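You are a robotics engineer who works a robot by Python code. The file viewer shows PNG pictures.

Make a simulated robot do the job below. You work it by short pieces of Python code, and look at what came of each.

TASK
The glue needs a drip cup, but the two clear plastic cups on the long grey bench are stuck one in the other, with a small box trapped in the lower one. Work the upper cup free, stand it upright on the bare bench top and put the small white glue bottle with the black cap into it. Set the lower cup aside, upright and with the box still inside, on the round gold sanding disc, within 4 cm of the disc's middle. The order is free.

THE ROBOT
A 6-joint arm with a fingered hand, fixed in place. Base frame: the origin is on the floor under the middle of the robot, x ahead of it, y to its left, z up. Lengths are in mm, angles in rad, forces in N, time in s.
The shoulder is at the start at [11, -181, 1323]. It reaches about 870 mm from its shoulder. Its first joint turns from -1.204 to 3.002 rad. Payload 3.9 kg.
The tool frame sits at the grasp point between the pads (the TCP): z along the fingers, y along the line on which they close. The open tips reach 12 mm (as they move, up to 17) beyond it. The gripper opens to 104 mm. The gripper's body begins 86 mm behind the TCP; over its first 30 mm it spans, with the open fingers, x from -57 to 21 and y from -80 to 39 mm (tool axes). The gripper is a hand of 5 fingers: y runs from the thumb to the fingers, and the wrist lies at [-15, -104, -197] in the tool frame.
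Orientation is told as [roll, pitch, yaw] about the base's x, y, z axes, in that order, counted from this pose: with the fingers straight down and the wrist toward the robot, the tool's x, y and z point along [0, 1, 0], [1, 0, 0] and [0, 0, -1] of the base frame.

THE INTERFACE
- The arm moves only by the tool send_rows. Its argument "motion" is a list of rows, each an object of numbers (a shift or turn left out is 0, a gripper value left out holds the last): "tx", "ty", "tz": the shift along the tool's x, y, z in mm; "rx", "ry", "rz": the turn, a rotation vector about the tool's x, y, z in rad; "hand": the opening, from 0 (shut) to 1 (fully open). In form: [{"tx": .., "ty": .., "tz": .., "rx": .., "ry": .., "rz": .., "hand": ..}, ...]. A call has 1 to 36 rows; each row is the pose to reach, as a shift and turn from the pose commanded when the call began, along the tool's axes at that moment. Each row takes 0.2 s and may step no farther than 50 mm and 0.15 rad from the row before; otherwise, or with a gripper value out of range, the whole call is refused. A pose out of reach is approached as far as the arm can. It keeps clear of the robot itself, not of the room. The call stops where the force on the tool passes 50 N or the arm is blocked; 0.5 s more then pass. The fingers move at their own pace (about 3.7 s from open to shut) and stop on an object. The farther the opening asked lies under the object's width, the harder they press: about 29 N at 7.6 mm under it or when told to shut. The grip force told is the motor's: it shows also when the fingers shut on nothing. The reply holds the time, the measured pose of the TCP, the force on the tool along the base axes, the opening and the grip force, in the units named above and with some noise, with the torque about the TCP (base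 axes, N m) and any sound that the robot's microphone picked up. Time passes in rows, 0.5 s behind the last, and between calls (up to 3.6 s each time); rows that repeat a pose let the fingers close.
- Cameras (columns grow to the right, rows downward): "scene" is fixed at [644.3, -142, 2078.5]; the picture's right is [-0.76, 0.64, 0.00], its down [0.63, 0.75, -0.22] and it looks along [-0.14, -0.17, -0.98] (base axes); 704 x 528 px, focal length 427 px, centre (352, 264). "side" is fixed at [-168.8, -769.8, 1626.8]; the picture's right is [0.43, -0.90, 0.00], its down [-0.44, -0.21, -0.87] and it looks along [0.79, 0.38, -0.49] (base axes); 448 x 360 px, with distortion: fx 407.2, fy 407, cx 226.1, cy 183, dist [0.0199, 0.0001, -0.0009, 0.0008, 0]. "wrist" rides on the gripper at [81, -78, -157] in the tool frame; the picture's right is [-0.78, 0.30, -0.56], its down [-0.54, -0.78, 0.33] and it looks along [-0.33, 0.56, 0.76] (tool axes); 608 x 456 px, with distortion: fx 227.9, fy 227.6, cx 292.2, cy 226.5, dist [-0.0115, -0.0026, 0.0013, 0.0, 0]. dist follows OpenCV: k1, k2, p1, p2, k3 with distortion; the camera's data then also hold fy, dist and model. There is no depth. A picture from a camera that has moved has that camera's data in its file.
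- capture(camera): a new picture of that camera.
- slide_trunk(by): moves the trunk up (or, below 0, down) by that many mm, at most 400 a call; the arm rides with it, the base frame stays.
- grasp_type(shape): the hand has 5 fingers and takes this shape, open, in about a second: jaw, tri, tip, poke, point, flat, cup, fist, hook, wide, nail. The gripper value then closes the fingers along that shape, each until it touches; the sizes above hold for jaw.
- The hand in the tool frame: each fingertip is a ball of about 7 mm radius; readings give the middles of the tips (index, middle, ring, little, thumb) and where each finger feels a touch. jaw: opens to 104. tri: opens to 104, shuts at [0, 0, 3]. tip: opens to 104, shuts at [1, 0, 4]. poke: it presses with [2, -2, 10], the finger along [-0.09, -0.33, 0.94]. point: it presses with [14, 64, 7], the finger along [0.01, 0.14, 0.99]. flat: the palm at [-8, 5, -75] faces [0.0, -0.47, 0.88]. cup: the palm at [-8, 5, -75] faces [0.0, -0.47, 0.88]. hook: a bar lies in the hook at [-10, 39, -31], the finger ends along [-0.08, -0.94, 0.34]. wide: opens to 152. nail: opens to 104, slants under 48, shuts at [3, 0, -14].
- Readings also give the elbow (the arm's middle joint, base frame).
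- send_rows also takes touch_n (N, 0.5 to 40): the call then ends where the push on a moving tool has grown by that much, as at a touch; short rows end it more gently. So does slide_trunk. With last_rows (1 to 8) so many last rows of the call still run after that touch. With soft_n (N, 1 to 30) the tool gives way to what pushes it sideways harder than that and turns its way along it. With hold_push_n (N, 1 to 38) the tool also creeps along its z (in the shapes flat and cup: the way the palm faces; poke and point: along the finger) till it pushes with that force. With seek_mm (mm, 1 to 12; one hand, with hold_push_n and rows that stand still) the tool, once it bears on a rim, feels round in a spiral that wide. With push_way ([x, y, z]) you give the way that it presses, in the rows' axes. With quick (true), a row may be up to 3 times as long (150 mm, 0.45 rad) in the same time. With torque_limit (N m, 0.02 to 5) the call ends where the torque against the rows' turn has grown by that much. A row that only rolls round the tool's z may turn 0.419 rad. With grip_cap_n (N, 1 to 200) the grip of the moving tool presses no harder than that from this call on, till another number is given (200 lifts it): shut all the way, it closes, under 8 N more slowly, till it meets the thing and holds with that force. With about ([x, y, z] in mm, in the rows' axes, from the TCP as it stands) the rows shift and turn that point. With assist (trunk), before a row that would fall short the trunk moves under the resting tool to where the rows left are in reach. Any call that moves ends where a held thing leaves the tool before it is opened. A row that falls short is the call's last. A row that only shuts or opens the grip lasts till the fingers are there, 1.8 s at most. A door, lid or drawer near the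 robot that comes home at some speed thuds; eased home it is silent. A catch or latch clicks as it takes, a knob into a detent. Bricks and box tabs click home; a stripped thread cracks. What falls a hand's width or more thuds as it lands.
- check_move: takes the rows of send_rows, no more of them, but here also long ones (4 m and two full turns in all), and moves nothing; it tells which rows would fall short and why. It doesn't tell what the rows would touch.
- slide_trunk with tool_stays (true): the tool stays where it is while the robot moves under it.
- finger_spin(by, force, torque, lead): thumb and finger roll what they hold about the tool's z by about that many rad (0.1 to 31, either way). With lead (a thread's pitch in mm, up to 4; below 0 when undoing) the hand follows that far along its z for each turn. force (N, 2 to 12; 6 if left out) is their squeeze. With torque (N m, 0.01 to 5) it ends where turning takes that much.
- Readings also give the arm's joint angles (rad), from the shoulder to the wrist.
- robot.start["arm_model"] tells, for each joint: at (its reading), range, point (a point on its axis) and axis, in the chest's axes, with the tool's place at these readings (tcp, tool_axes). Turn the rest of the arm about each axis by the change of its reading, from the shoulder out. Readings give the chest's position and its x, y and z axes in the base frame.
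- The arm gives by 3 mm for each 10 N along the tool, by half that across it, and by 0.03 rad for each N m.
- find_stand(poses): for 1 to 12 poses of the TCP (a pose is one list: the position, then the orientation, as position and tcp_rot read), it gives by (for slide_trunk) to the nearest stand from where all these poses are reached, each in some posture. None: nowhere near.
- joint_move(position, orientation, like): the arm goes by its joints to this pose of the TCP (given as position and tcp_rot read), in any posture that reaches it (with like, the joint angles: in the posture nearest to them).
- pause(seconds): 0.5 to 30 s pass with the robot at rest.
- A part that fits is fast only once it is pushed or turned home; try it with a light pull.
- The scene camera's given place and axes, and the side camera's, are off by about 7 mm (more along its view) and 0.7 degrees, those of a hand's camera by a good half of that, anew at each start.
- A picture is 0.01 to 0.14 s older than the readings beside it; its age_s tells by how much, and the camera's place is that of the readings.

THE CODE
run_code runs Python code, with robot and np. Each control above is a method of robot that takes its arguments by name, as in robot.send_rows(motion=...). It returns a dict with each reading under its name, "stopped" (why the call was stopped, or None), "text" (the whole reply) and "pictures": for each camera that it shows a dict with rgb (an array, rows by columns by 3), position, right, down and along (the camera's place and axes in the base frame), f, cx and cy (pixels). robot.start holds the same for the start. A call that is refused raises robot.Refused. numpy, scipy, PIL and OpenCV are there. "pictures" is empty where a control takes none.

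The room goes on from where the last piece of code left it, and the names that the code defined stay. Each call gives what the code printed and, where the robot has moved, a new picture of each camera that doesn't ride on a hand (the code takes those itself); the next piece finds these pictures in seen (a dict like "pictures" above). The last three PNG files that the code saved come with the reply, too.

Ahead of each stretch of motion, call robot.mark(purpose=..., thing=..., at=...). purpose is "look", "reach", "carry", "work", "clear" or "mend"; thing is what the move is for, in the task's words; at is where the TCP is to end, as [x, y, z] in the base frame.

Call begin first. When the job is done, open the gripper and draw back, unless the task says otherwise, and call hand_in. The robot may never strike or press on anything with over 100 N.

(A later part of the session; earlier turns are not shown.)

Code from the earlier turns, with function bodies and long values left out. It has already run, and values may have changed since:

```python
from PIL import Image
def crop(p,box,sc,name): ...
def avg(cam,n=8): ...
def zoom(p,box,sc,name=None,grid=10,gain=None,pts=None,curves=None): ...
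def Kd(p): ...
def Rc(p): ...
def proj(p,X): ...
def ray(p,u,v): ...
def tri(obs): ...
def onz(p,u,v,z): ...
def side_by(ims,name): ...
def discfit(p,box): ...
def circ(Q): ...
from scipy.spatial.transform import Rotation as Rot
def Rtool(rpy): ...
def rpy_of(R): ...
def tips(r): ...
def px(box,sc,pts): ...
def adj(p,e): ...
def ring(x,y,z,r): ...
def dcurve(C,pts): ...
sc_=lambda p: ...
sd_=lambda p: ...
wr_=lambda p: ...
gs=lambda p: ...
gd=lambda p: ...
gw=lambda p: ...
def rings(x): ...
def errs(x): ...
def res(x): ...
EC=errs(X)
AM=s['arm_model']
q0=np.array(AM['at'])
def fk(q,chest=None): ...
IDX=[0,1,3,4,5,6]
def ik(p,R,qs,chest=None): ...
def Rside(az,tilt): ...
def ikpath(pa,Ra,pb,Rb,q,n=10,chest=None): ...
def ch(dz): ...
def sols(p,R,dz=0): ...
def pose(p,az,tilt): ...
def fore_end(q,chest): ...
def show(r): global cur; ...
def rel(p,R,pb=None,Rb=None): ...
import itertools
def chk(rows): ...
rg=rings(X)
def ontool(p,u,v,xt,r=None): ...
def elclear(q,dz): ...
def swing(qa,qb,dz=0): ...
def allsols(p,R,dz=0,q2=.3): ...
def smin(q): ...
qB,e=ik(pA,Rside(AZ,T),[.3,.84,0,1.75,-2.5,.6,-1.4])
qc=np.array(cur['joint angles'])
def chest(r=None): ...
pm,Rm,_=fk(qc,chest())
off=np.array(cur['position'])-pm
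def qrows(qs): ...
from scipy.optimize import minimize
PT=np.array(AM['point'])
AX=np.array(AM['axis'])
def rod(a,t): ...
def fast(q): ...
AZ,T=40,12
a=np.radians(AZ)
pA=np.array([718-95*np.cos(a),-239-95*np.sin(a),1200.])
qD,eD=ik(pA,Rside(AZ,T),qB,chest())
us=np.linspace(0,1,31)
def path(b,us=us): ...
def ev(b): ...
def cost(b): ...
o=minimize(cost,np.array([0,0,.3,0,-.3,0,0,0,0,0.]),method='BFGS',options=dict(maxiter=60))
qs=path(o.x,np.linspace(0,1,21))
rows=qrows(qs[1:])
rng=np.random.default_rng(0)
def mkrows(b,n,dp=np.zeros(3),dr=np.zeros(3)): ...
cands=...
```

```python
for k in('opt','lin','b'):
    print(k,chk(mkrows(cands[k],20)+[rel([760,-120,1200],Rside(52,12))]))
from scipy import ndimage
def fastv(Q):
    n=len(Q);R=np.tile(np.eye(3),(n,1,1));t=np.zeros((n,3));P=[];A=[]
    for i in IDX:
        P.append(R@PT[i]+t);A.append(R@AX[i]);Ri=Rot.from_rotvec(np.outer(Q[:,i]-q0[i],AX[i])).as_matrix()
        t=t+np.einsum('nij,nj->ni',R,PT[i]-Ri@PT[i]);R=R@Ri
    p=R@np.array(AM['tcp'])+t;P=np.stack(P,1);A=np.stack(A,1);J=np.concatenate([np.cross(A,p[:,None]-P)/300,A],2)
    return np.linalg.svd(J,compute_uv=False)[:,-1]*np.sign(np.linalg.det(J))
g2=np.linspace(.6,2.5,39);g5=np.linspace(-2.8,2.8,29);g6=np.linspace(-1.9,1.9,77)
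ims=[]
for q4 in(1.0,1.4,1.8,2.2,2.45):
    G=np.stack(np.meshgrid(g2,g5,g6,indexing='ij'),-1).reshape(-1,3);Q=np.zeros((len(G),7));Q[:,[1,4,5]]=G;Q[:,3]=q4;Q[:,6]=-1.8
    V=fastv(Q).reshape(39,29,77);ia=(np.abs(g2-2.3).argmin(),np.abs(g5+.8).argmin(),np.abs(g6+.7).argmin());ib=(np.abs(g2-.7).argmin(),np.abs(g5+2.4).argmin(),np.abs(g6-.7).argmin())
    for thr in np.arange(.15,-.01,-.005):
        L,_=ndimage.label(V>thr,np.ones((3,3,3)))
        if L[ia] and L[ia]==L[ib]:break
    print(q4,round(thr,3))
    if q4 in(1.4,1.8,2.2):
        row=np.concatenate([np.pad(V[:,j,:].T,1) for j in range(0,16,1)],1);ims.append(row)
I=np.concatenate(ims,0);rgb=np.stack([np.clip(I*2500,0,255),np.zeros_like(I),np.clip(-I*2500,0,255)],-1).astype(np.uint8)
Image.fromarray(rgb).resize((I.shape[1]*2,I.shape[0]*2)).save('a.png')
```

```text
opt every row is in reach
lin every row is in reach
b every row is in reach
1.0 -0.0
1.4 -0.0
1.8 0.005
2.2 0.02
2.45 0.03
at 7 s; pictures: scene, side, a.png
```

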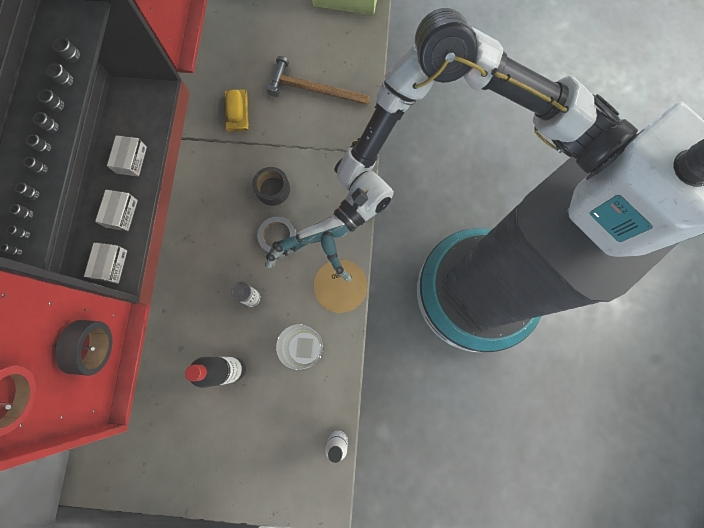

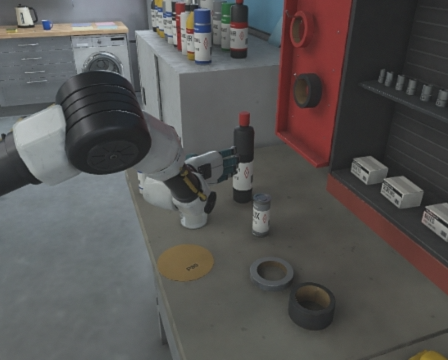

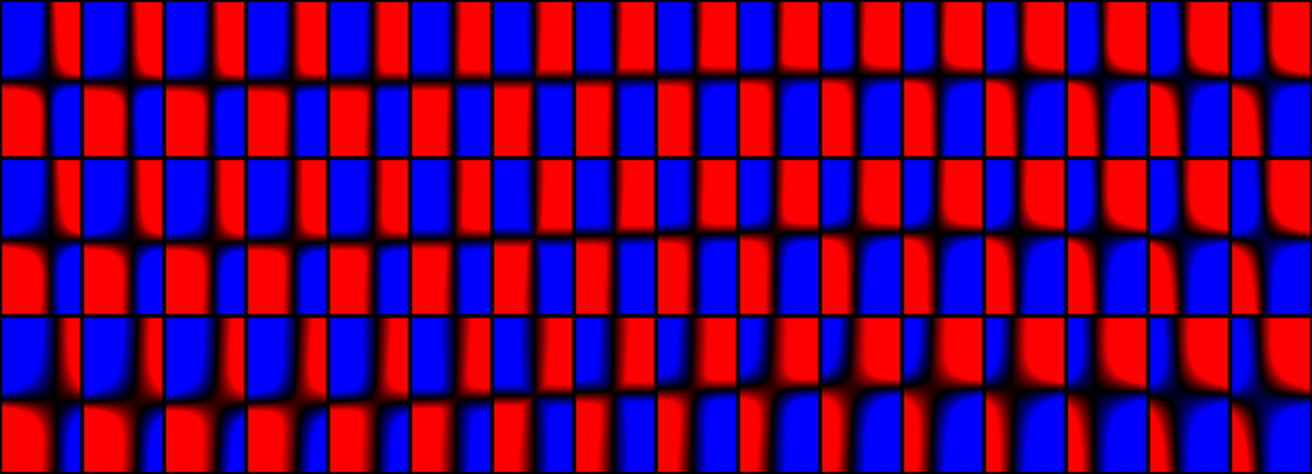

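```python
def cost2(b,w):
    sm,L,rot=ev(b);Q=path(b);pen=np.clip(Q[:,3]-2.3,0,9).sum()+np.clip(-2.7-Q[:,4],0,9).sum()
    return w*np.log(np.exp(-sm*400).sum())/400+L+200*rot+20*b@b+3000*pen
for w in(20000,40000):
    o2=minimize(cost2,np.array([0,.45,-.5,0,.8,0,0,0,0,0.]),args=(w,),method='BFGS',options=dict(maxiter=60))
    sm,L,rot=ev(o2.x);print(o2.x,sm.min(),L,rot);cands[w]=o2.x
    for q in path(o2.x,np.linspace(0,1,9)):print('  ',q.round(2),fk(q,chest())[0].round(),fk(q,chest())[1][:,2].round(2),fk(q,chest())[1][:,0].round(2))
for k in('opt',20000,40000):
    print(k)
    for n in(14,18,22,28,35,18,22,28):print('   ',n,chk(mkrows(cands[k],n,rng.normal(0,3,3),rng.normal(0,.008,3))+[rel([760,-120,1200],Rside(52,12))])[:140])
```

```text
[ 0.194  0.224 -0.557  0.332  0.607  0.005 -0.073 -0.079 -0.067  0.045] 0.009788379405918418 230.13082594113743 0.4573473001196512
   [-0.79  2.28  0.    1.68 -0.82 -0.69 -1.79] [ 615. -321. 1210.] [ 0.75  0.63 -0.22] [0.17 0.14 0.98]
   [-0.56  2.08  0.    1.7  -1.29 -0.44 -1.52] [ 572. -320. 1242.] [ 0.64  0.75 -0.18] [0.16 0.11 0.98]
   [-0.34  1.89  0.    1.74 -1.69 -0.19 -1.3 ] [ 542. -330. 1245.] [ 0.6   0.77 -0.21] [0.18 0.13 0.98]
   [-0.14  1.69  0.    1.8  -1.98  0.07 -1.17] [ 533. -338. 1240.] [ 0.63  0.74 -0.24] [0.2  0.15 0.97]
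   [ 0.03  1.49  0.    1.86 -2.17  0.31 -1.15] [ 538. -335. 1238.] [ 0.68  0.69 -0.25] [0.2  0.15 0.97]
   [ 0.17  1.29  0.    1.89 -2.27  0.5  -1.22] [ 550. -326. 1240.] [ 0.71  0.66 -0.24] [0.19 0.14 0.97]
   [ 0.28  1.09  0.    1.85 -2.32  0.61 -1.36] [ 572. -319. 1238.] [ 0.73  0.64 -0.22] [0.17 0.14 0.97]
   [ 0.37  0.9   0.    1.74 -2.36  0.65 -1.54] [ 605. -314. 1225.] [ 0.75  0.63 -0.21] [0.16 0.13 0.98]
   [ 0.46  0.7   0.    1.6  -2.4   0.64 -1.73] [ 645. -300. 1200.] [ 0.75  0.63 -0.21] [0.16 0.13 0.98]
[ 0.247  0.571 -0.871  0.554  1.014  0.098 -0.069 -0.152 -0.06   0.111] 0.017119104917393702 350.5643039281046 0.8960749716106672
   [-0.79  2.28  0.    1.68 -0.82 -0.69 -1.79] [ 615. -321. 1210.] [ 0.75  0.63 -0.22] [0.17 0.14 0.98]
   [-0.47  2.08  0.    1.84 -1.46 -0.35 -1.31] [ 534. -258. 1242.] [ 0.51  0.84 -0.17] [0.24 0.06 0.97]
   [-0.2   1.89  0.    1.99 -1.98 -0.03 -0.95] [ 488. -239. 1242.] [ 0.44  0.87 -0.23] [0.27 0.11 0.96]
   [-0.02  1.69  0.    2.13 -2.33  0.28 -0.75] [ 482. -237. 1244.] [ 0.52  0.82 -0.25] [0.23 0.14 0.96]
   [ 0.08  1.49  0.    2.21 -2.48  0.53 -0.74] [ 488. -236. 1244.] [ 0.61  0.76 -0.23] [0.19 0.14 0.97]
   [ 0.15  1.29  0.    2.2  -2.5   0.69 -0.89] [ 502. -239. 1236.] [ 0.67  0.7  -0.23] [0.2  0.13 0.97]
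   [ 0.22  1.09  0.    2.09 -2.47  0.76 -1.14] [ 532. -253. 1225.] [ 0.7   0.68 -0.24] [0.21 0.13 0.97]
   [ 0.33  0.9   0.    1.88 -2.43  0.73 -1.43] [ 583. -279. 1217.] [ 0.72  0.65 -0.23] [0.19 0.13 0.97]
   [ 0.46  0.7   0.    1.6  -2.4   0.64 -1.73] [ 645. -300. 1200.] [ 0.75  0.63 -0.21] [0.16 0.13 0.98]
opt
    14 would fall short: row 15 (row 15: joint 2 at its end (1 is at the shoulder); short by 175.0 mm and 0.175 rad; another posture of the arm rea
    18 every row is in reach
    22 would fall short: row 23 (row 23: joint 2 at its end (1 is at the shoulder); short by 175.0 mm and 0.175 rad; another posture of the arm rea
    28 every row is in reach
    35 would fall short: row 36 (row 36: joint 2 at its end (1 is at the shoulder); short by 177.0 mm and 0.175 rad; another posture of the arm rea
    18 every row is in reach
    22 every row is in reach
    28 would fall short: row 29 (row 29: joint 2 at its end (1 is at the shoulder); short by 177.0 mm and 0.175 rad; another posture of the arm rea
20000
    14 would fall short: row 15 (row 15: joint 2 at its end (1 is at the shoulder); short by 175.0 mm and 0.175 rad; another posture of the arm rea
    18 would fall short: row 19 (row 19: joint 2 at its end (1 is at the shoulder); short by 176.0 mm and 0.175 rad; another posture of the arm rea
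    22 every row is in reach
    28 every row is in reach
    35 every row is in reach
    18 every row is in reach
    22 every row is in reach
    28 every row is in reach
40000
    14 every row is in reach
    18 every row is in reach
    22 every row is in reach
    28 every row is in reach
    35 every row is in reach
    18 every row is in reach
    22 every row is in reach
    28 every row is in reach
at 7 s; pictures: scene, side
```

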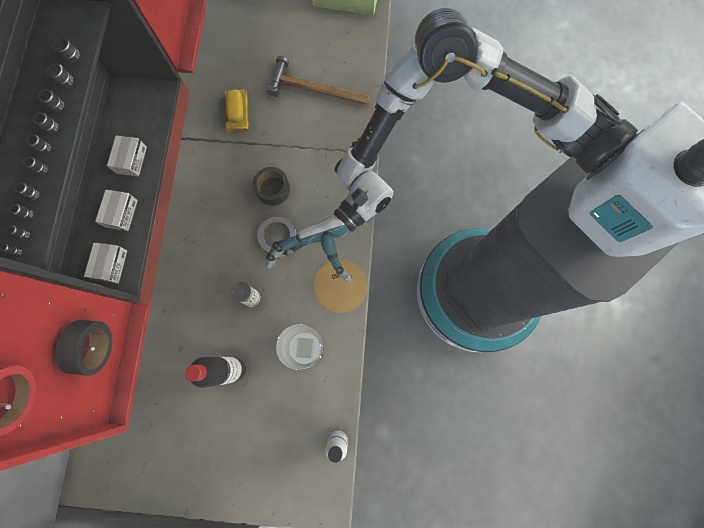

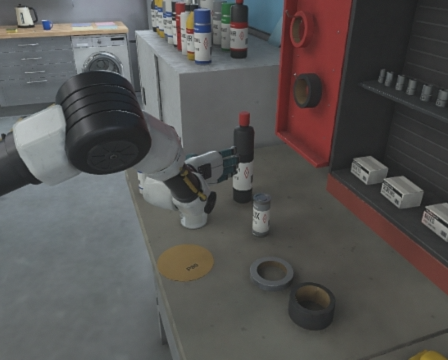

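```python
rows=mkrows(cands[40000],22)
print(chk(rows+[rel([760,-120,1200],Rside(52,12))]))
robot.mark(purpose='reach',thing='lower cup',at=[718,-239,1020])
show(robot.send_rows(motion=rows))
if np.abs(np.array(cur['joint angles'])-qD).max()<.25:
    P2={c:avg(c,4) for c in('scene','side','wrist')};r2=cur
    show(robot.slide_trunk(by=-170))
```

```text
every row is in reach
Traceback (most recent call last):
  File "code30", line 5, in <module>
    show(robot.send_rows(motion=rows))
         ~~~~~~~~~~~~~~~^^^^^^^^^^^^^
Refused: row 1 steps farther than a row can; nothing moved
at 7 s; pictures: scene, side
```

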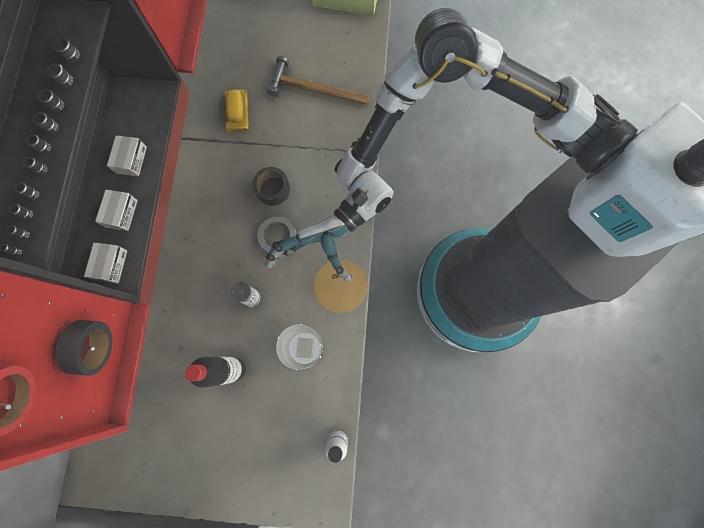

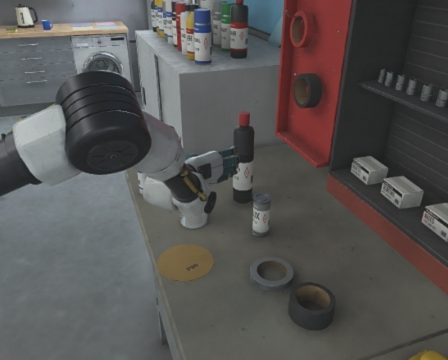

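```python
def steps(rows):
    A=np.array([[0]*6]+[[r[k] for k in('tx','ty','tz','rx','ry','rz')] for r in rows]);d=np.diff(A,axis=0)
    return np.linalg.norm(d[:,:3],axis=1).max().round(1),np.linalg.norm(d[:,3:],axis=1).max().round(3)
u=np.linspace(0,1,25);u=u-.7*np.sin(2*np.pi*u)/(2*np.pi);rows=[]
for q,w in zip(path(cands[40000],u)[1:],u[1:]):
    p,R,_=fk(q,chest());rows.append(rel(p+off*(1-w**3),R))
c=chk(rows+[rel([760,-120,1200],Rside(52,12))]);print(c,steps(rows));assert c.startswith('every')
robot.mark(purpose='reach',thing='lower cup',at=[718,-239,1020])
show(robot.send_rows(motion=rows))
if np.abs(np.array(cur['joint angles'])-qD).max()<.25:
    P2={c:avg(c,4) for c in('scene','side','wrist')};r2=cur
    show(robot.slide_trunk(by=-170))
```

```text
every row is in reach (np.float64(25.4), np.float64(0.073))
clock: 12.7
position: [646.4, -300.2, 1201.9]
tcp_rot: [1.364, -0.001, -0.876]
wrist_force: [-0.1, 0.7, 0.2]
ft_torque: [0.01, 0.01, 0.0]
grip_width: 152.3
grip_force: 0.1
shape: wide
fingertips: [[6.7, 83.4, -13.9], [-10.7, 83.0, -14.7], [-28.0, 84.3, -16.7], [-45.6, 77.3, -35.7], [0.2, -82.9, -14.9]]
joint angles: [0.457, 0.691, 0.0, 1.613, -2.423, 0.651, -1.716]
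elbow: [150.2, -393.8, 1106.8]
joints allow a turn about the tool's z of: [2.967, -0.175]
trunk travel left (down, up): [-425.0, 33.0]
chest position: [-28.2, -5.0, 1323.0]
chest axes: [[1.0, 0.0, -0.0045], [0.0, 1.0, 0.0034], [0.0045, -0.0034, 1.0]]
clock: 15.4
position: [644.9, -300.2, 1033.3]
tcp_rot: [1.365, -0.002, -0.875]
wrist_force: [0.6, 0.5, 0.5]
ft_torque: [-0.01, 0.02, -0.03]
grip_width: 152.3
grip_force: 0.0
shape: wide
fingertips: [[6.7, 83.4, -13.9], [-10.7, 83.0, -14.7], [-28.0, 84.3, -16.7], [-45.6, 77.3, -35.7], [0.2, -82.9, -14.9]]
joint angles: [0.489, 0.794, 0.0, 1.735, -2.442, 0.661, -1.567]
elbow: [152.3, -419.1, 940.7]
trunk travel left (down, up): [-255.0, 203.0]
chest position: [0.2, -3.3, 1150.3]
chest axes: [[0.9941, 0.0003, -0.1089], [0.0, 1.0, 0.0033], [0.1089, -0.0033, 0.994]]
at 15 s; pictures: scene, side
```

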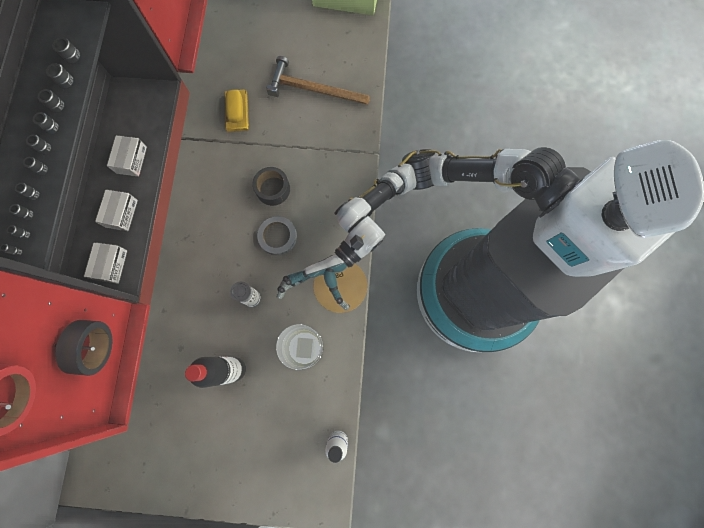

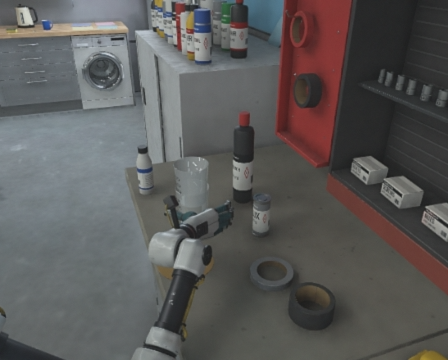

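```python
P3={c:avg(c) for c in('scene','side','wrist')};r3=cur
W2=adj(P2['wrist'],EC['wrist']);W3=adj(P3['wrist'],EC['wrist'])
def ov(p,names_,name,sc=6,pad=15,box=None):
    cs=[proj(p,rg[n][::8]) for n in names_];A=np.vstack(cs)
    box=box or (max(0,int(A[:,0].min()-pad)),max(0,int(A[:,1].min()-pad)),min(p['rgb'].shape[1],int(A[:,0].max()+pad)),min(p['rgb'].shape[0],int(A[:,1].max()+pad)))
    print(name,box);return zoom(p,box,sc,name,curves=cs,gain=1)
ov(W3,('urim','lrim','base','ubase'),'a.png',5)
ov(W2,('urim','lrim','base','ubase','cap','gbase'),'b.png',5)
ov(W3,('cap','gbase'),'c.png',8)
def walk(way,q=None):
    q=np.array(cur['joint angles']);p,R=np.array(cur['position']),Rtool(cur['tcp_rot'])
    for nm,pp,az,t in way:
        pp=np.array(pp,float);q,e=ikpath(p,R,pp,Rside(az,t),q,6,chest());p,R=pp,Rside(az,t)
        print(nm,q[IDX].round(2),round(e,1),fk(q,chest())[2][3].round(),fore_end(q,chest()).round(),smin(q))
    print(chk([rel(pp,Rside(az,t)) for nm,pp,az,t in way]))
for AD in(28,33,38):
    walk((('low',[718,-239,1020],40,12),('mid',[630,-275,1045],(40+AD)/2,12),('disc',[544,-312,1022],AD,12),('up',[544,-312,1098],AD,12),('lift',[544,-312,1165],AD,12),('mid',[630,-250,1160],40,12),('spot',[715,-190,1025],46,12)))
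```

```text
a.png (115, 178, 333, 360)
b.png (167, 258, 393, 429)
c.png (59, 316, 211, 409)
low [ 0.68  0.46  1.52 -2.59  0.69 -1.79] 0.0 [ 226. -326.  913.] [ 502. -347. 1041.] 0.256
mid [ 0.48  0.77  1.93 -2.72  0.85 -1.3 ] 0.0 [ 156. -409.  936.] [ 409. -355. 1095.] 0.334
disc [ 0.17  1.28  2.22 -2.86  0.9  -0.61] 10.5 [  77. -497. 1053.] [ 333. -345. 1115.] 0.176
up [ 0.33  1.38  2.25 -2.72  0.97 -0.61] 6.9 [  84. -505. 1093.] [ 326. -342. 1178.] 0.147
lift [ 0.57  1.33  2.2  -2.51  1.08 -0.83] 0.0 [ 103. -501. 1089.] [ 323. -353. 1238.] 0.155
mid [ 0.78  0.74  1.9  -2.5   1.09 -1.48] 0.0 [ 217. -402.  975.] [ 417. -356. 1199.] 0.355
spot [ 0.7   0.38  1.52 -2.52  0.72 -1.92] 0.0 [ 236. -302.  907.] [ 510. -318. 1038.] 0.262
would fall short: row 3 (row 3: joint 4 at its end (1 is at the shoulder); short by 25.0 mm and 0.035 rad; another posture of the arm reaches the last pose; with assist the robot looks for a place from which the rows are in reach)
low [ 0.68  0.46  1.52 -2.59  0.69 -1.79] 0.0 [ 226. -326.  913.] [ 502. -347. 1041.] 0.256
mid [ 0.48  0.79  1.89 -2.64  0.8  -1.36] 0.0 [ 153. -414.  940.] [ 413. -366. 1092.] 0.304
disc [ 0.12  1.36  2.18 -2.86  0.75 -0.55] 7.7 [  72. -504. 1078.] [ 336. -357. 1112.] 0.141
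up [ 0.25  1.53  2.21 -2.7   0.78 -0.5 ] 4.8 [  72. -511. 1139.] [ 330. -354. 1181.] 0.099
lift [ 0.49  1.47  2.15 -2.42  0.87 -0.79] 0.0 [  81. -509. 1127.] [ 328. -370. 1239.] 0.112
mid [ 0.78  0.74  1.9  -2.5   1.09 -1.48] 0.0 [ 217. -402.  975.] [ 417. -356. 1199.] 0.355
spot [ 0.7   0.38  1.52 -2.52  0.72 -1.92] 0.0 [ 236. -302.  907.] [ 510. -318. 1038.] 0.262
would fall short: row 3 (row 3: joint 4 at its end (1 is at the shoulder); short by 13.0 mm and 0.017 rad; another posture of the arm reaches the last pose; with assist the robot looks for a place from which the rows are in reach)
low [ 0.68  0.46  1.52 -2.59  0.69 -1.79] 0.0 [ 226. -326.  913.] [ 502. -347. 1041.] 0.256
mid [ 0.48  0.8   1.86 -2.55  0.75 -1.42] 0.0 [ 151. -418.  943.] [ 416. -377. 1088.] 0.276
disc [ 0.08  1.44  2.14 -2.86  0.6  -0.49] 6.7 [  69. -508. 1102.] [ 341. -371. 1111.] 0.102
up [ 0.15  1.71  2.18 -2.78  0.6  -0.29] 5.0 [  69. -507. 1195.] [ 335. -360. 1184.] 0.045
lift [ 0.38  1.64  2.09 -2.36  0.64 -0.72] 0.0 [  64. -510. 1177.] [ 334. -385. 1242.] 0.054
mid [ 0.78  0.74  1.9  -2.5   1.09 -1.48] 0.0 [ 217. -402.  975.] [ 417. -356. 1199.] 0.355
spot [ 0.7   0.38  1.52 -2.52  0.72 -1.92] 0.0 [ 236. -302.  907.] [ 510. -318. 1038.] 0.262
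would fall short: row 3 (row 3: joint 4 at its end (1 is at the shoulder); short by 7.0 mm and 0.0 rad; another posture of the arm reaches the last pose; with assist the robot looks for a place from which the rows are in reach)
at 15 s; pictures: scene, side, a.png, b.png, c.png
```

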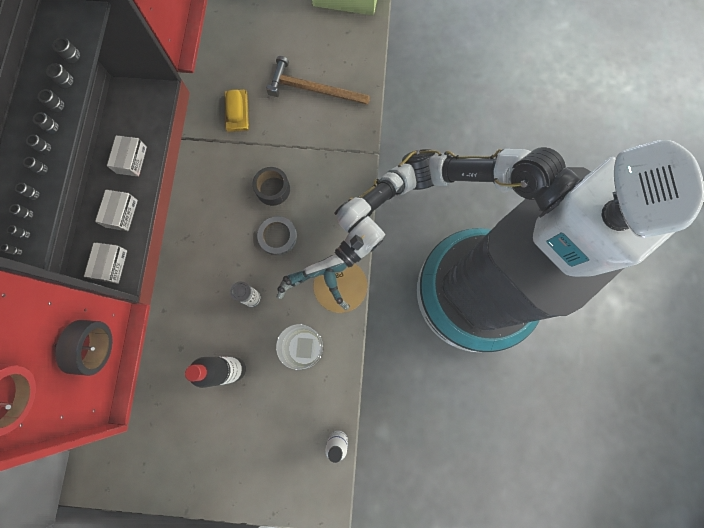

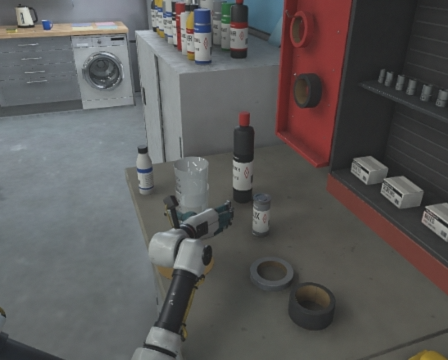

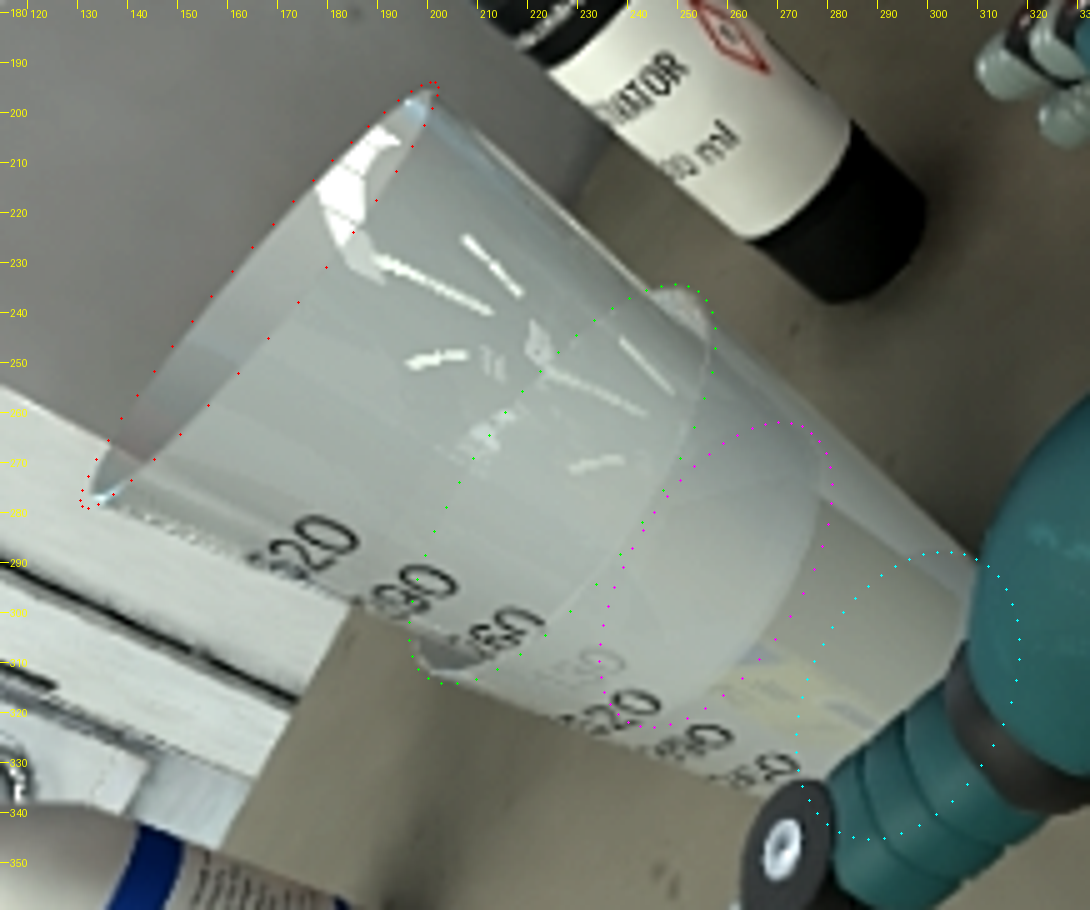

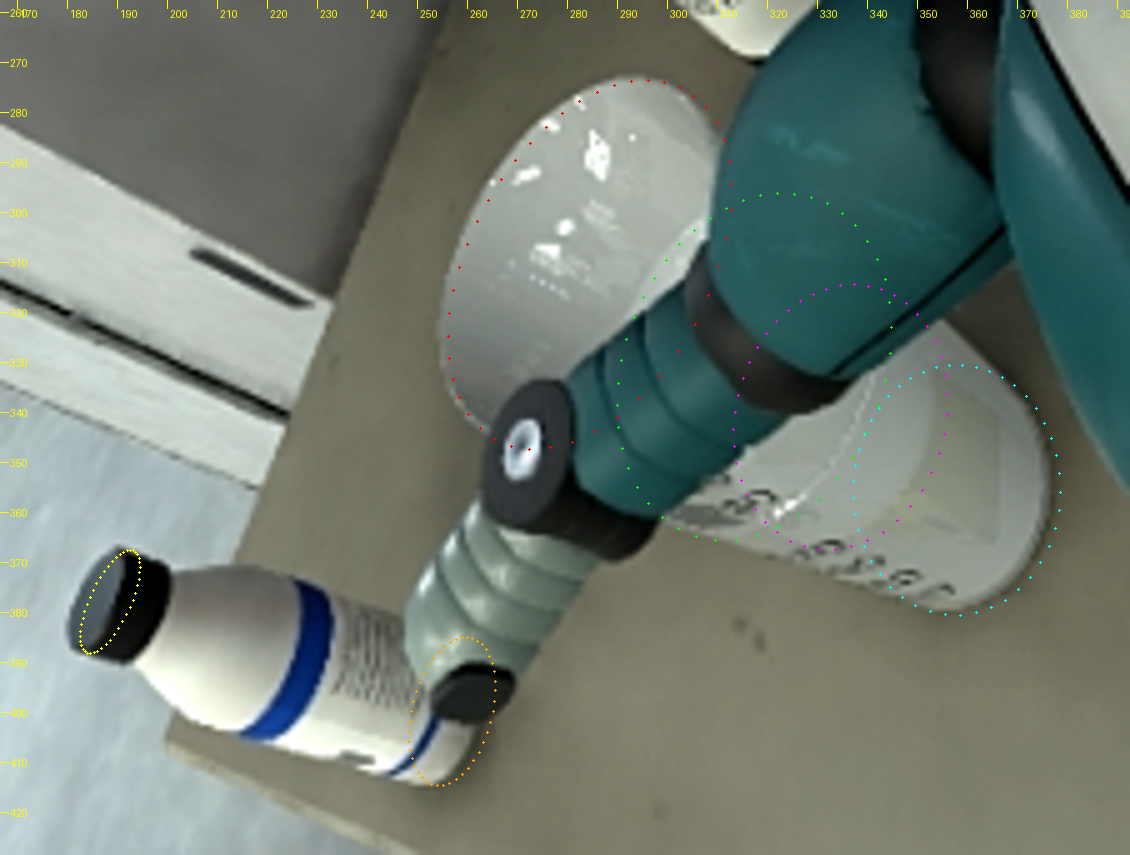

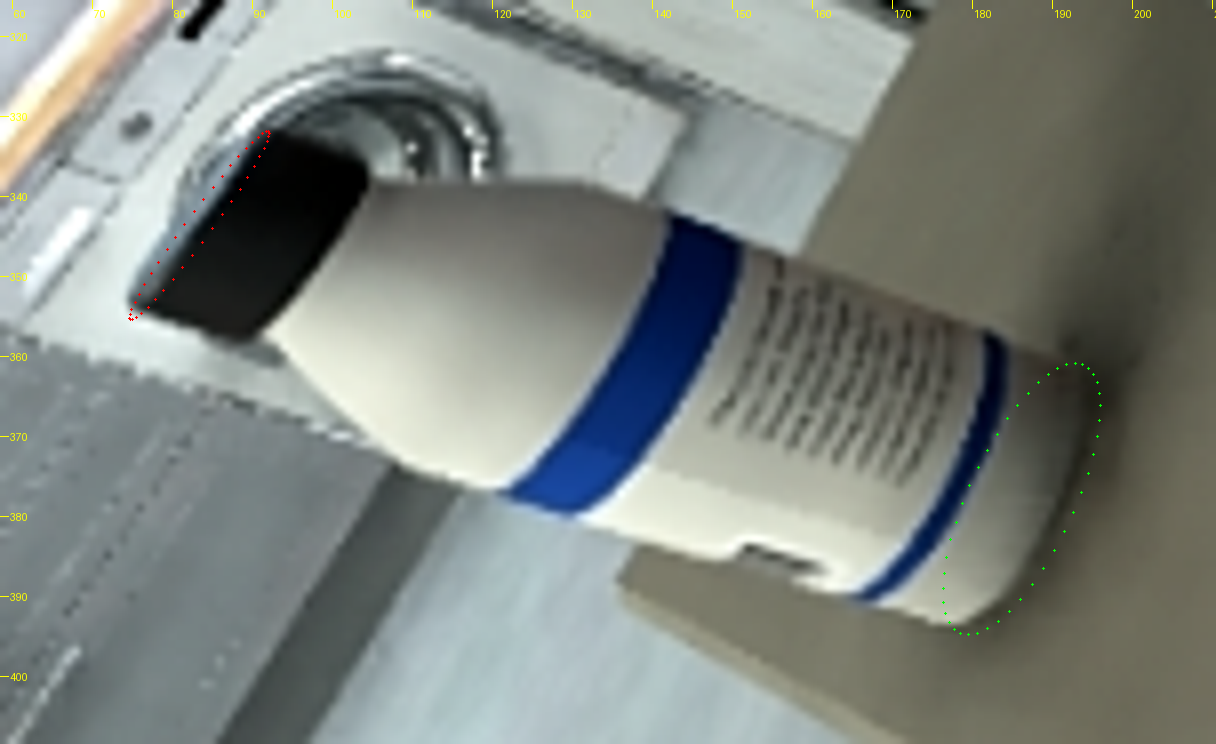

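```python
def walk2(way):
    q=np.array(cur['joint angles']);p,R,_=fk(q,chest());of=np.array(cur['position'])-p;out=[]
    for nm,pp,az,t in way:
        pp=np.array(pp,float)-of;q,e=ikpath(p,R,pp,Rside(az,t),q,4,chest());p,R=pp,Rside(az,t)
        out.append((nm,q.copy(),e,fast(q)[2]))
    return out
for t in(5,12,20):
    for AD in(32,40,48):
        d=np.array([552,-305])
        way=(('low',[722,-236,1020],40,t),('mid',[630,-275,1045],(40+AD)/2,t),('disc',[*d,1022],AD,t),('up',[*d,1098],AD,t),('lift',[*d,1160],AD,t),('mid',[630,-250,1160],42,t),('spot',[715,-190,1025],46,t))
        o_=walk2(way)
        print(t,AD,' | '.join(f"{n} q2 {q[1]:.2f} q5 {q[4]:.2f} q6 {q[5]:.2f} e{e:.0f} s{s_:.2f}" for n,q,e,s_ in o_[2:5]),chk([rel(pp,Rside(az,t)) for nm,pp,az,t in way])[:90])
```

```text
5 32 disc q2 1.20 q5 -2.86 q6 0.73 e20 s0.18 | up q2 1.33 q5 -2.85 q6 0.83 e15 s0.15 | lift q2 1.33 q5 -2.62 q6 0.90 e0 s0.16 would fall short: row 3, 4 (row 3: joint 4 at its end (1 is at the shoulder); short by 45.
5 40 disc q2 1.28 q5 -2.86 q6 0.50 e12 s0.12 | up q2 1.50 q5 -2.85 q6 0.57 e9 s0.08 | lift q2 1.51 q5 -2.52 q6 0.60 e0 s0.09 would fall short: row 3, 4 (row 3: joint 4 at its end (1 is at the shoulder); short by 20.
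5 48 disc q2 1.35 q5 -2.86 q6 0.26 e3 s0.04 | up q2 1.60 q5 -2.86 q6 0.33 e3 s0.03 | lift q2 1.65 q5 -2.38 q6 0.29 e0 s0.03 would fall short: row 3, 4 (row 3: joint 4 at its end (1 is at the shoulder); short by 5.0
12 32 disc q2 1.22 q5 -2.86 q6 0.81 e3 s0.18 | up q2 1.32 q5 -2.66 q6 0.90 e0 s0.16 | lift q2 1.27 q5 -2.47 q6 1.02 e0 s0.17 would fall short: row 3 (row 3: joint 4 at its end (1 is at the shoulder); short by 8.0 mm
12 40 disc q2 1.35 q5 -2.82 q6 0.56 e0 s0.11 | up q2 1.48 q5 -2.55 q6 0.61 e0 s0.09 | lift q2 1.42 q5 -2.28 q6 0.73 e0 s0.12 every row is in reach
12 48 disc q2 1.41 q5 -2.59 q6 0.30 e0 s0.05 | up q2 1.59 q5 -2.37 q6 0.32 e0 s0.04 | lift q2 1.51 q5 -1.98 q6 0.46 e0 s0.07 every row is in reach
20 32 disc q2 1.21 q5 -2.71 q6 0.92 e0 s0.20 | up q2 1.24 q5 -2.50 q6 1.05 e0 s0.18 | lift q2 1.16 q5 -2.38 q6 1.22 e0 s0.20 every row is in reach
20 40 disc q2 1.33 q5 -2.56 q6 0.66 e0 s0.14 | up q2 1.38 q5 -2.32 q6 0.77 e0 s0.13 | lift q2 1.28 q5 -2.18 q6 0.98 e0 s0.16 every row is in reach
20 48 disc q2 1.38 q5 -2.26 q6 0.42 e0 s0.09 | up q2 1.46 q5 -2.04 q6 0.53 e0 s0.09 | lift q2 1.33 q5 -1.93 q6 0.80 e0 s0.14 every row is in reach
at 15 s; pictures: scene, side
```

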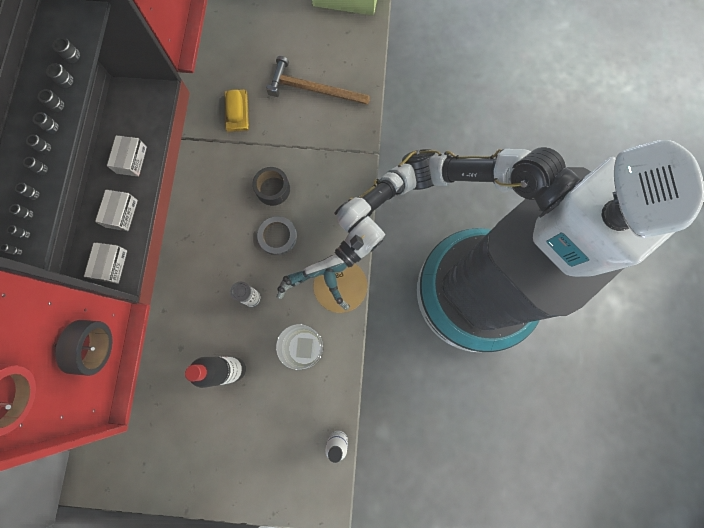

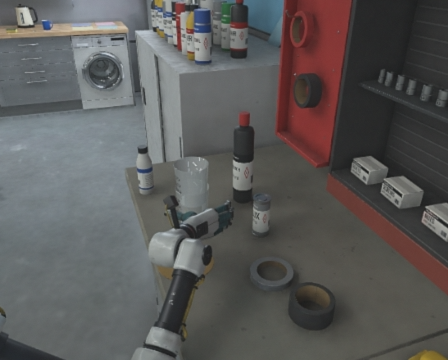

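```python
from scipy.interpolate import PchipInterpolator
def aztilt(r=None):
    z=Rtool((r or cur)['tcp_rot'])[:,2];return np.degrees(np.arctan2(z[1],z[0])),np.degrees(np.arcsin(-z[2]))
def fw(az): a=np.radians(az);return np.array([np.cos(a),np.sin(a),0])
def line(p,az,t,n,hand=None,ease=.8):
    pb=np.array(cur['position']);Rb=Rtool(cur['tcp_rot']);e=rel(p,Rside(az,t));u=np.linspace(0,1,n+1)[1:];u=u-ease*np.sin(2*np.pi*u)/(2*np.pi)
    rows=[{k:v*float(w) for k,v in e.items()} for w in u]
    if hand is not None:
        for r in rows:r['hand']=hand
    return rows
CUP=np.array([718.5,-238.5,0])
g=CUP+8*fw(40)+[0,0,1014]
robot.mark(purpose='reach',thing='lower cup',at=g.round().tolist())
rows=line(g,40,20,7,hand=.93)
rows+=[dict(rows[-1],hand=0.0)]
show(robot.send_rows(motion=rows,grip_cap_n=8))
def look(name='w.png',box=(0,0,608,456),sc=2):
    p=adj(avg('wrist',3),EC['wrist']);zoom(p,box,sc,name,grid=50 if sc<4 else 10);return p
Wg=look()
Sg=adj(avg('scene',4),EC['scene']);zoom(Sg,(250,290,370,390),9,'s.png',curves=[proj(Sg,rg['urim'][::8])])
```

```text
clock: 19.7
position: [725.2, -232.9, 1012.4]
tcp_rot: [1.224, -0.004, -0.867]
wrist_force: [-0.5, 0.2, 0.5]
ft_torque: [-0.03, -0.06, 0.0]
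grip_width: 97.3
grip_force: 7.6
shape: wide
fingertips: [[5.8, 58.4, 2.9], [-10.9, 50.4, 3.9], [-27.0, 50.0, 0.1], [-41.8, 50.1, -15.8], [-0.4, -54.7, 2.9]]
touch: [[9.2, 45.4, -26.2], [-10.2, 46.1, 4.1], -, -, [3.0, -40.4, -23.6]]
joint angles: [0.742, 0.417, 0.0, 1.515, -2.674, 0.853, -1.847]
elbow: [245.0, -316.4, 920.5]
joints allow a turn about the tool's z of: [2.269, -0.349]
trunk travel left (down, up): [-255.0, 203.0]
chest position: [0.8, -3.1, 1150.4]
chest axes: [[0.994, 0.0003, -0.1097], [0.0, 1.0, 0.0029], [0.1097, -0.0029, 0.994]]
at 20 s; pictures: scene, side, w.png, s.png
```

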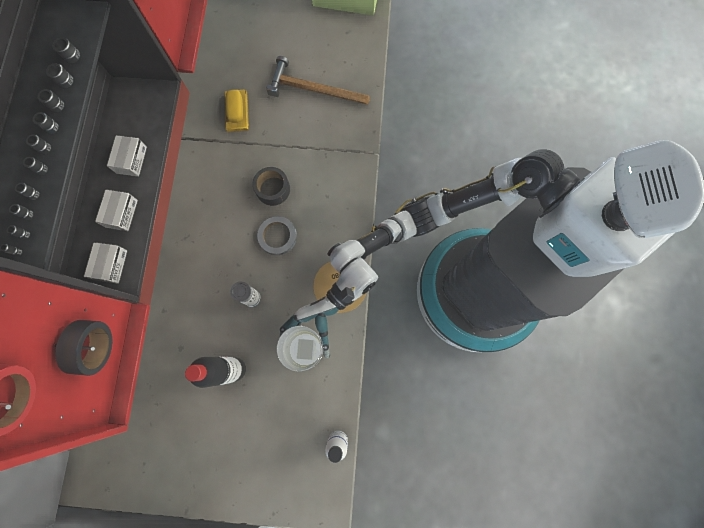

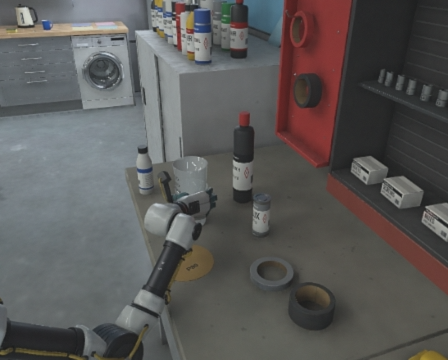

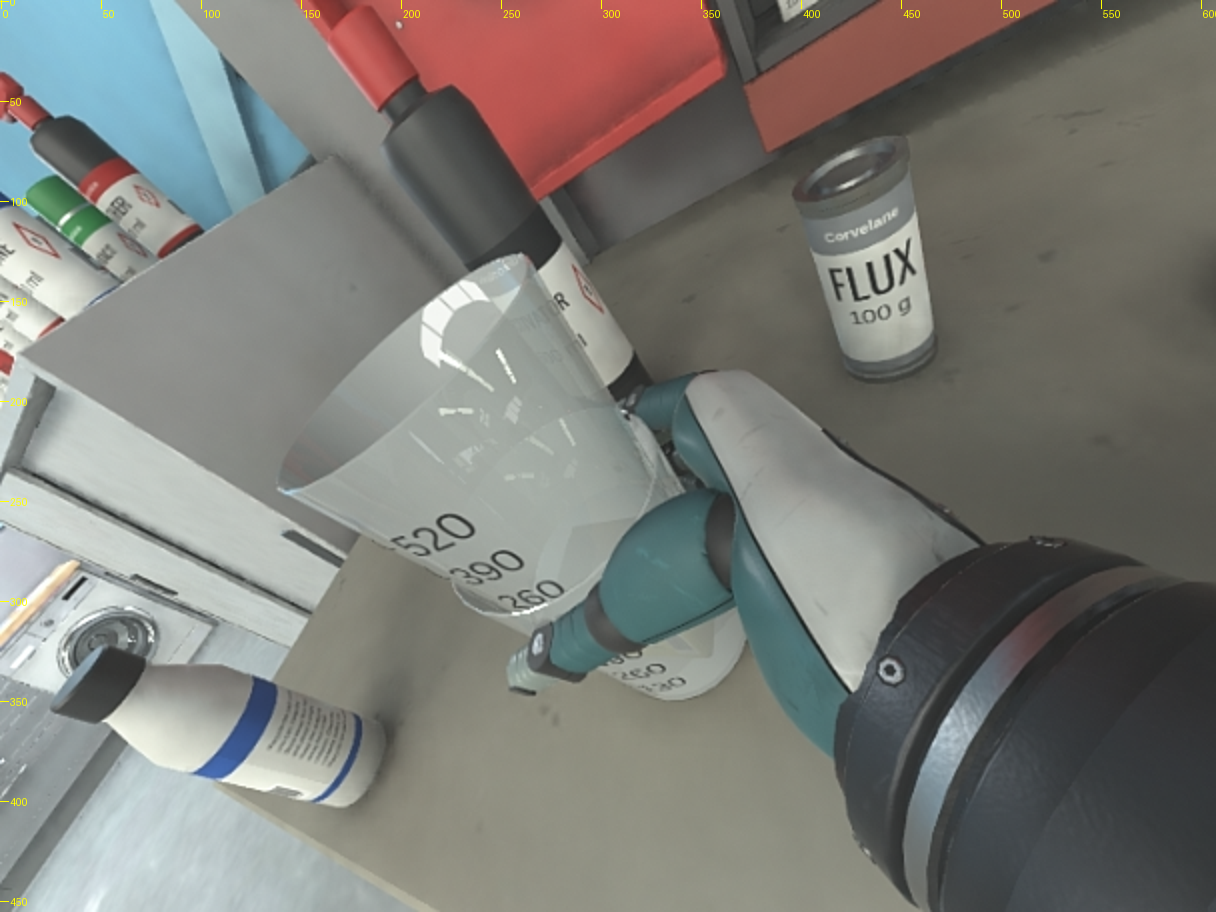

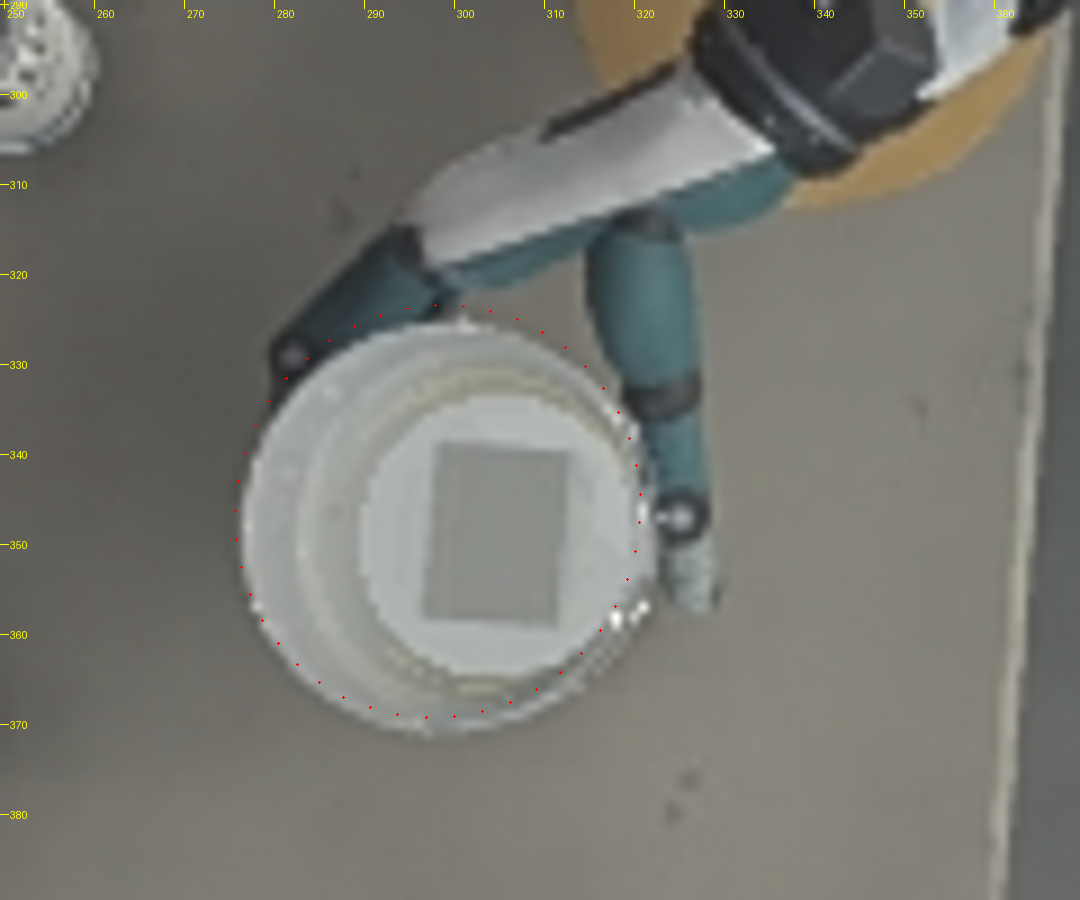

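```python
def curve(way,hands=None):
    # way: [(row index,[x,y,z],az,tilt)], smooth and monotone per axis, at rest at both ends
    az,t=aztilt();ks=[0]+[w[0] for w in way];V=np.array([[*cur['position'],az,t]]+[[*w[1],w[2],w[3]] for w in way],float)
    f=PchipInterpolator([-1]+ks+[ks[-1]+1],np.vstack([V[0],V,V[-1]]));rows=[]
    Rb=Rside(az,t)
    for i in range(1,ks[-1]+1):
        v=f(i);r=rel(v[:3],Rside(v[3],v[4]),Rb=Rb)
        if hands:
            h=[hv for k,hv in sorted(hands.items()) if k<=i]
            if h:r['hand']=h[-1]
        rows.append(r)
    return rows
zg=cur['position'][2];pg=np.array(cur['position'])
tgt=np.array([550,-308,zg])
rows=curve([(3,pg+[-3,-1,20],40,20),(8,[640,-269,zg+28],37,20),(13,tgt+[3,1,18],34,20),(15,tgt+[0,0,9],34,20)])
print(steps(rows),chk(rows))
robot.mark(purpose='carry',thing='lower cup',at=tgt.round().tolist())
show(robot.send_rows(motion=rows))
Wh=look()
Sg=adj(avg('scene',4),EC['scene']);zoom(Sg,(280,230,400,330),9,'s.png',curves=[proj(Sg,ring(547,-310,1123,48.5)[::8]),proj(Sg,ring(547,-310,930,39)[::8])])
```

```text
(np.float64(24.2), np.float64(0.014)) every row is in reach
clock: 23.2
position: [548.4, -308.5, 1021.1]
tcp_rot: [1.224, 0.003, -0.98]
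wrist_force: [0.0, -0.3, -0.8]
ft_torque: [-0.01, 0.0, 0.0]
grip_width: 96.6
grip_force: 7.2
shape: wide
fingertips: [[5.1, 56.2, 2.9], [-11.9, 50.4, 4.6], [-28.0, 48.7, 1.4], [-42.0, 47.8, -13.7], [-0.4, -54.7, 2.9]]
touch: [[7.8, 44.3, -25.5], [-10.9, 45.1, 4.7], [-26.2, 43.2, 0.2], -, [3.3, -41.1, -23.0]]
joint angles: [0.215, 1.274, 0.0, 2.157, -2.677, 0.841, -0.862]
elbow: [79.4, -499.3, 1054.6]
joints allow a turn about the tool's z of: [5.061, -0.175]
trunk travel left (down, up): [-255.0, 203.0]
chest position: [0.7, -4.9, 1150.7]
chest axes: [[0.9941, 0.0004, -0.1088], [0.0, 1.0, 0.0038], [0.1088, -0.0037, 0.9941]]
at 23 s; pictures: scene, side, w.png, s.png
```

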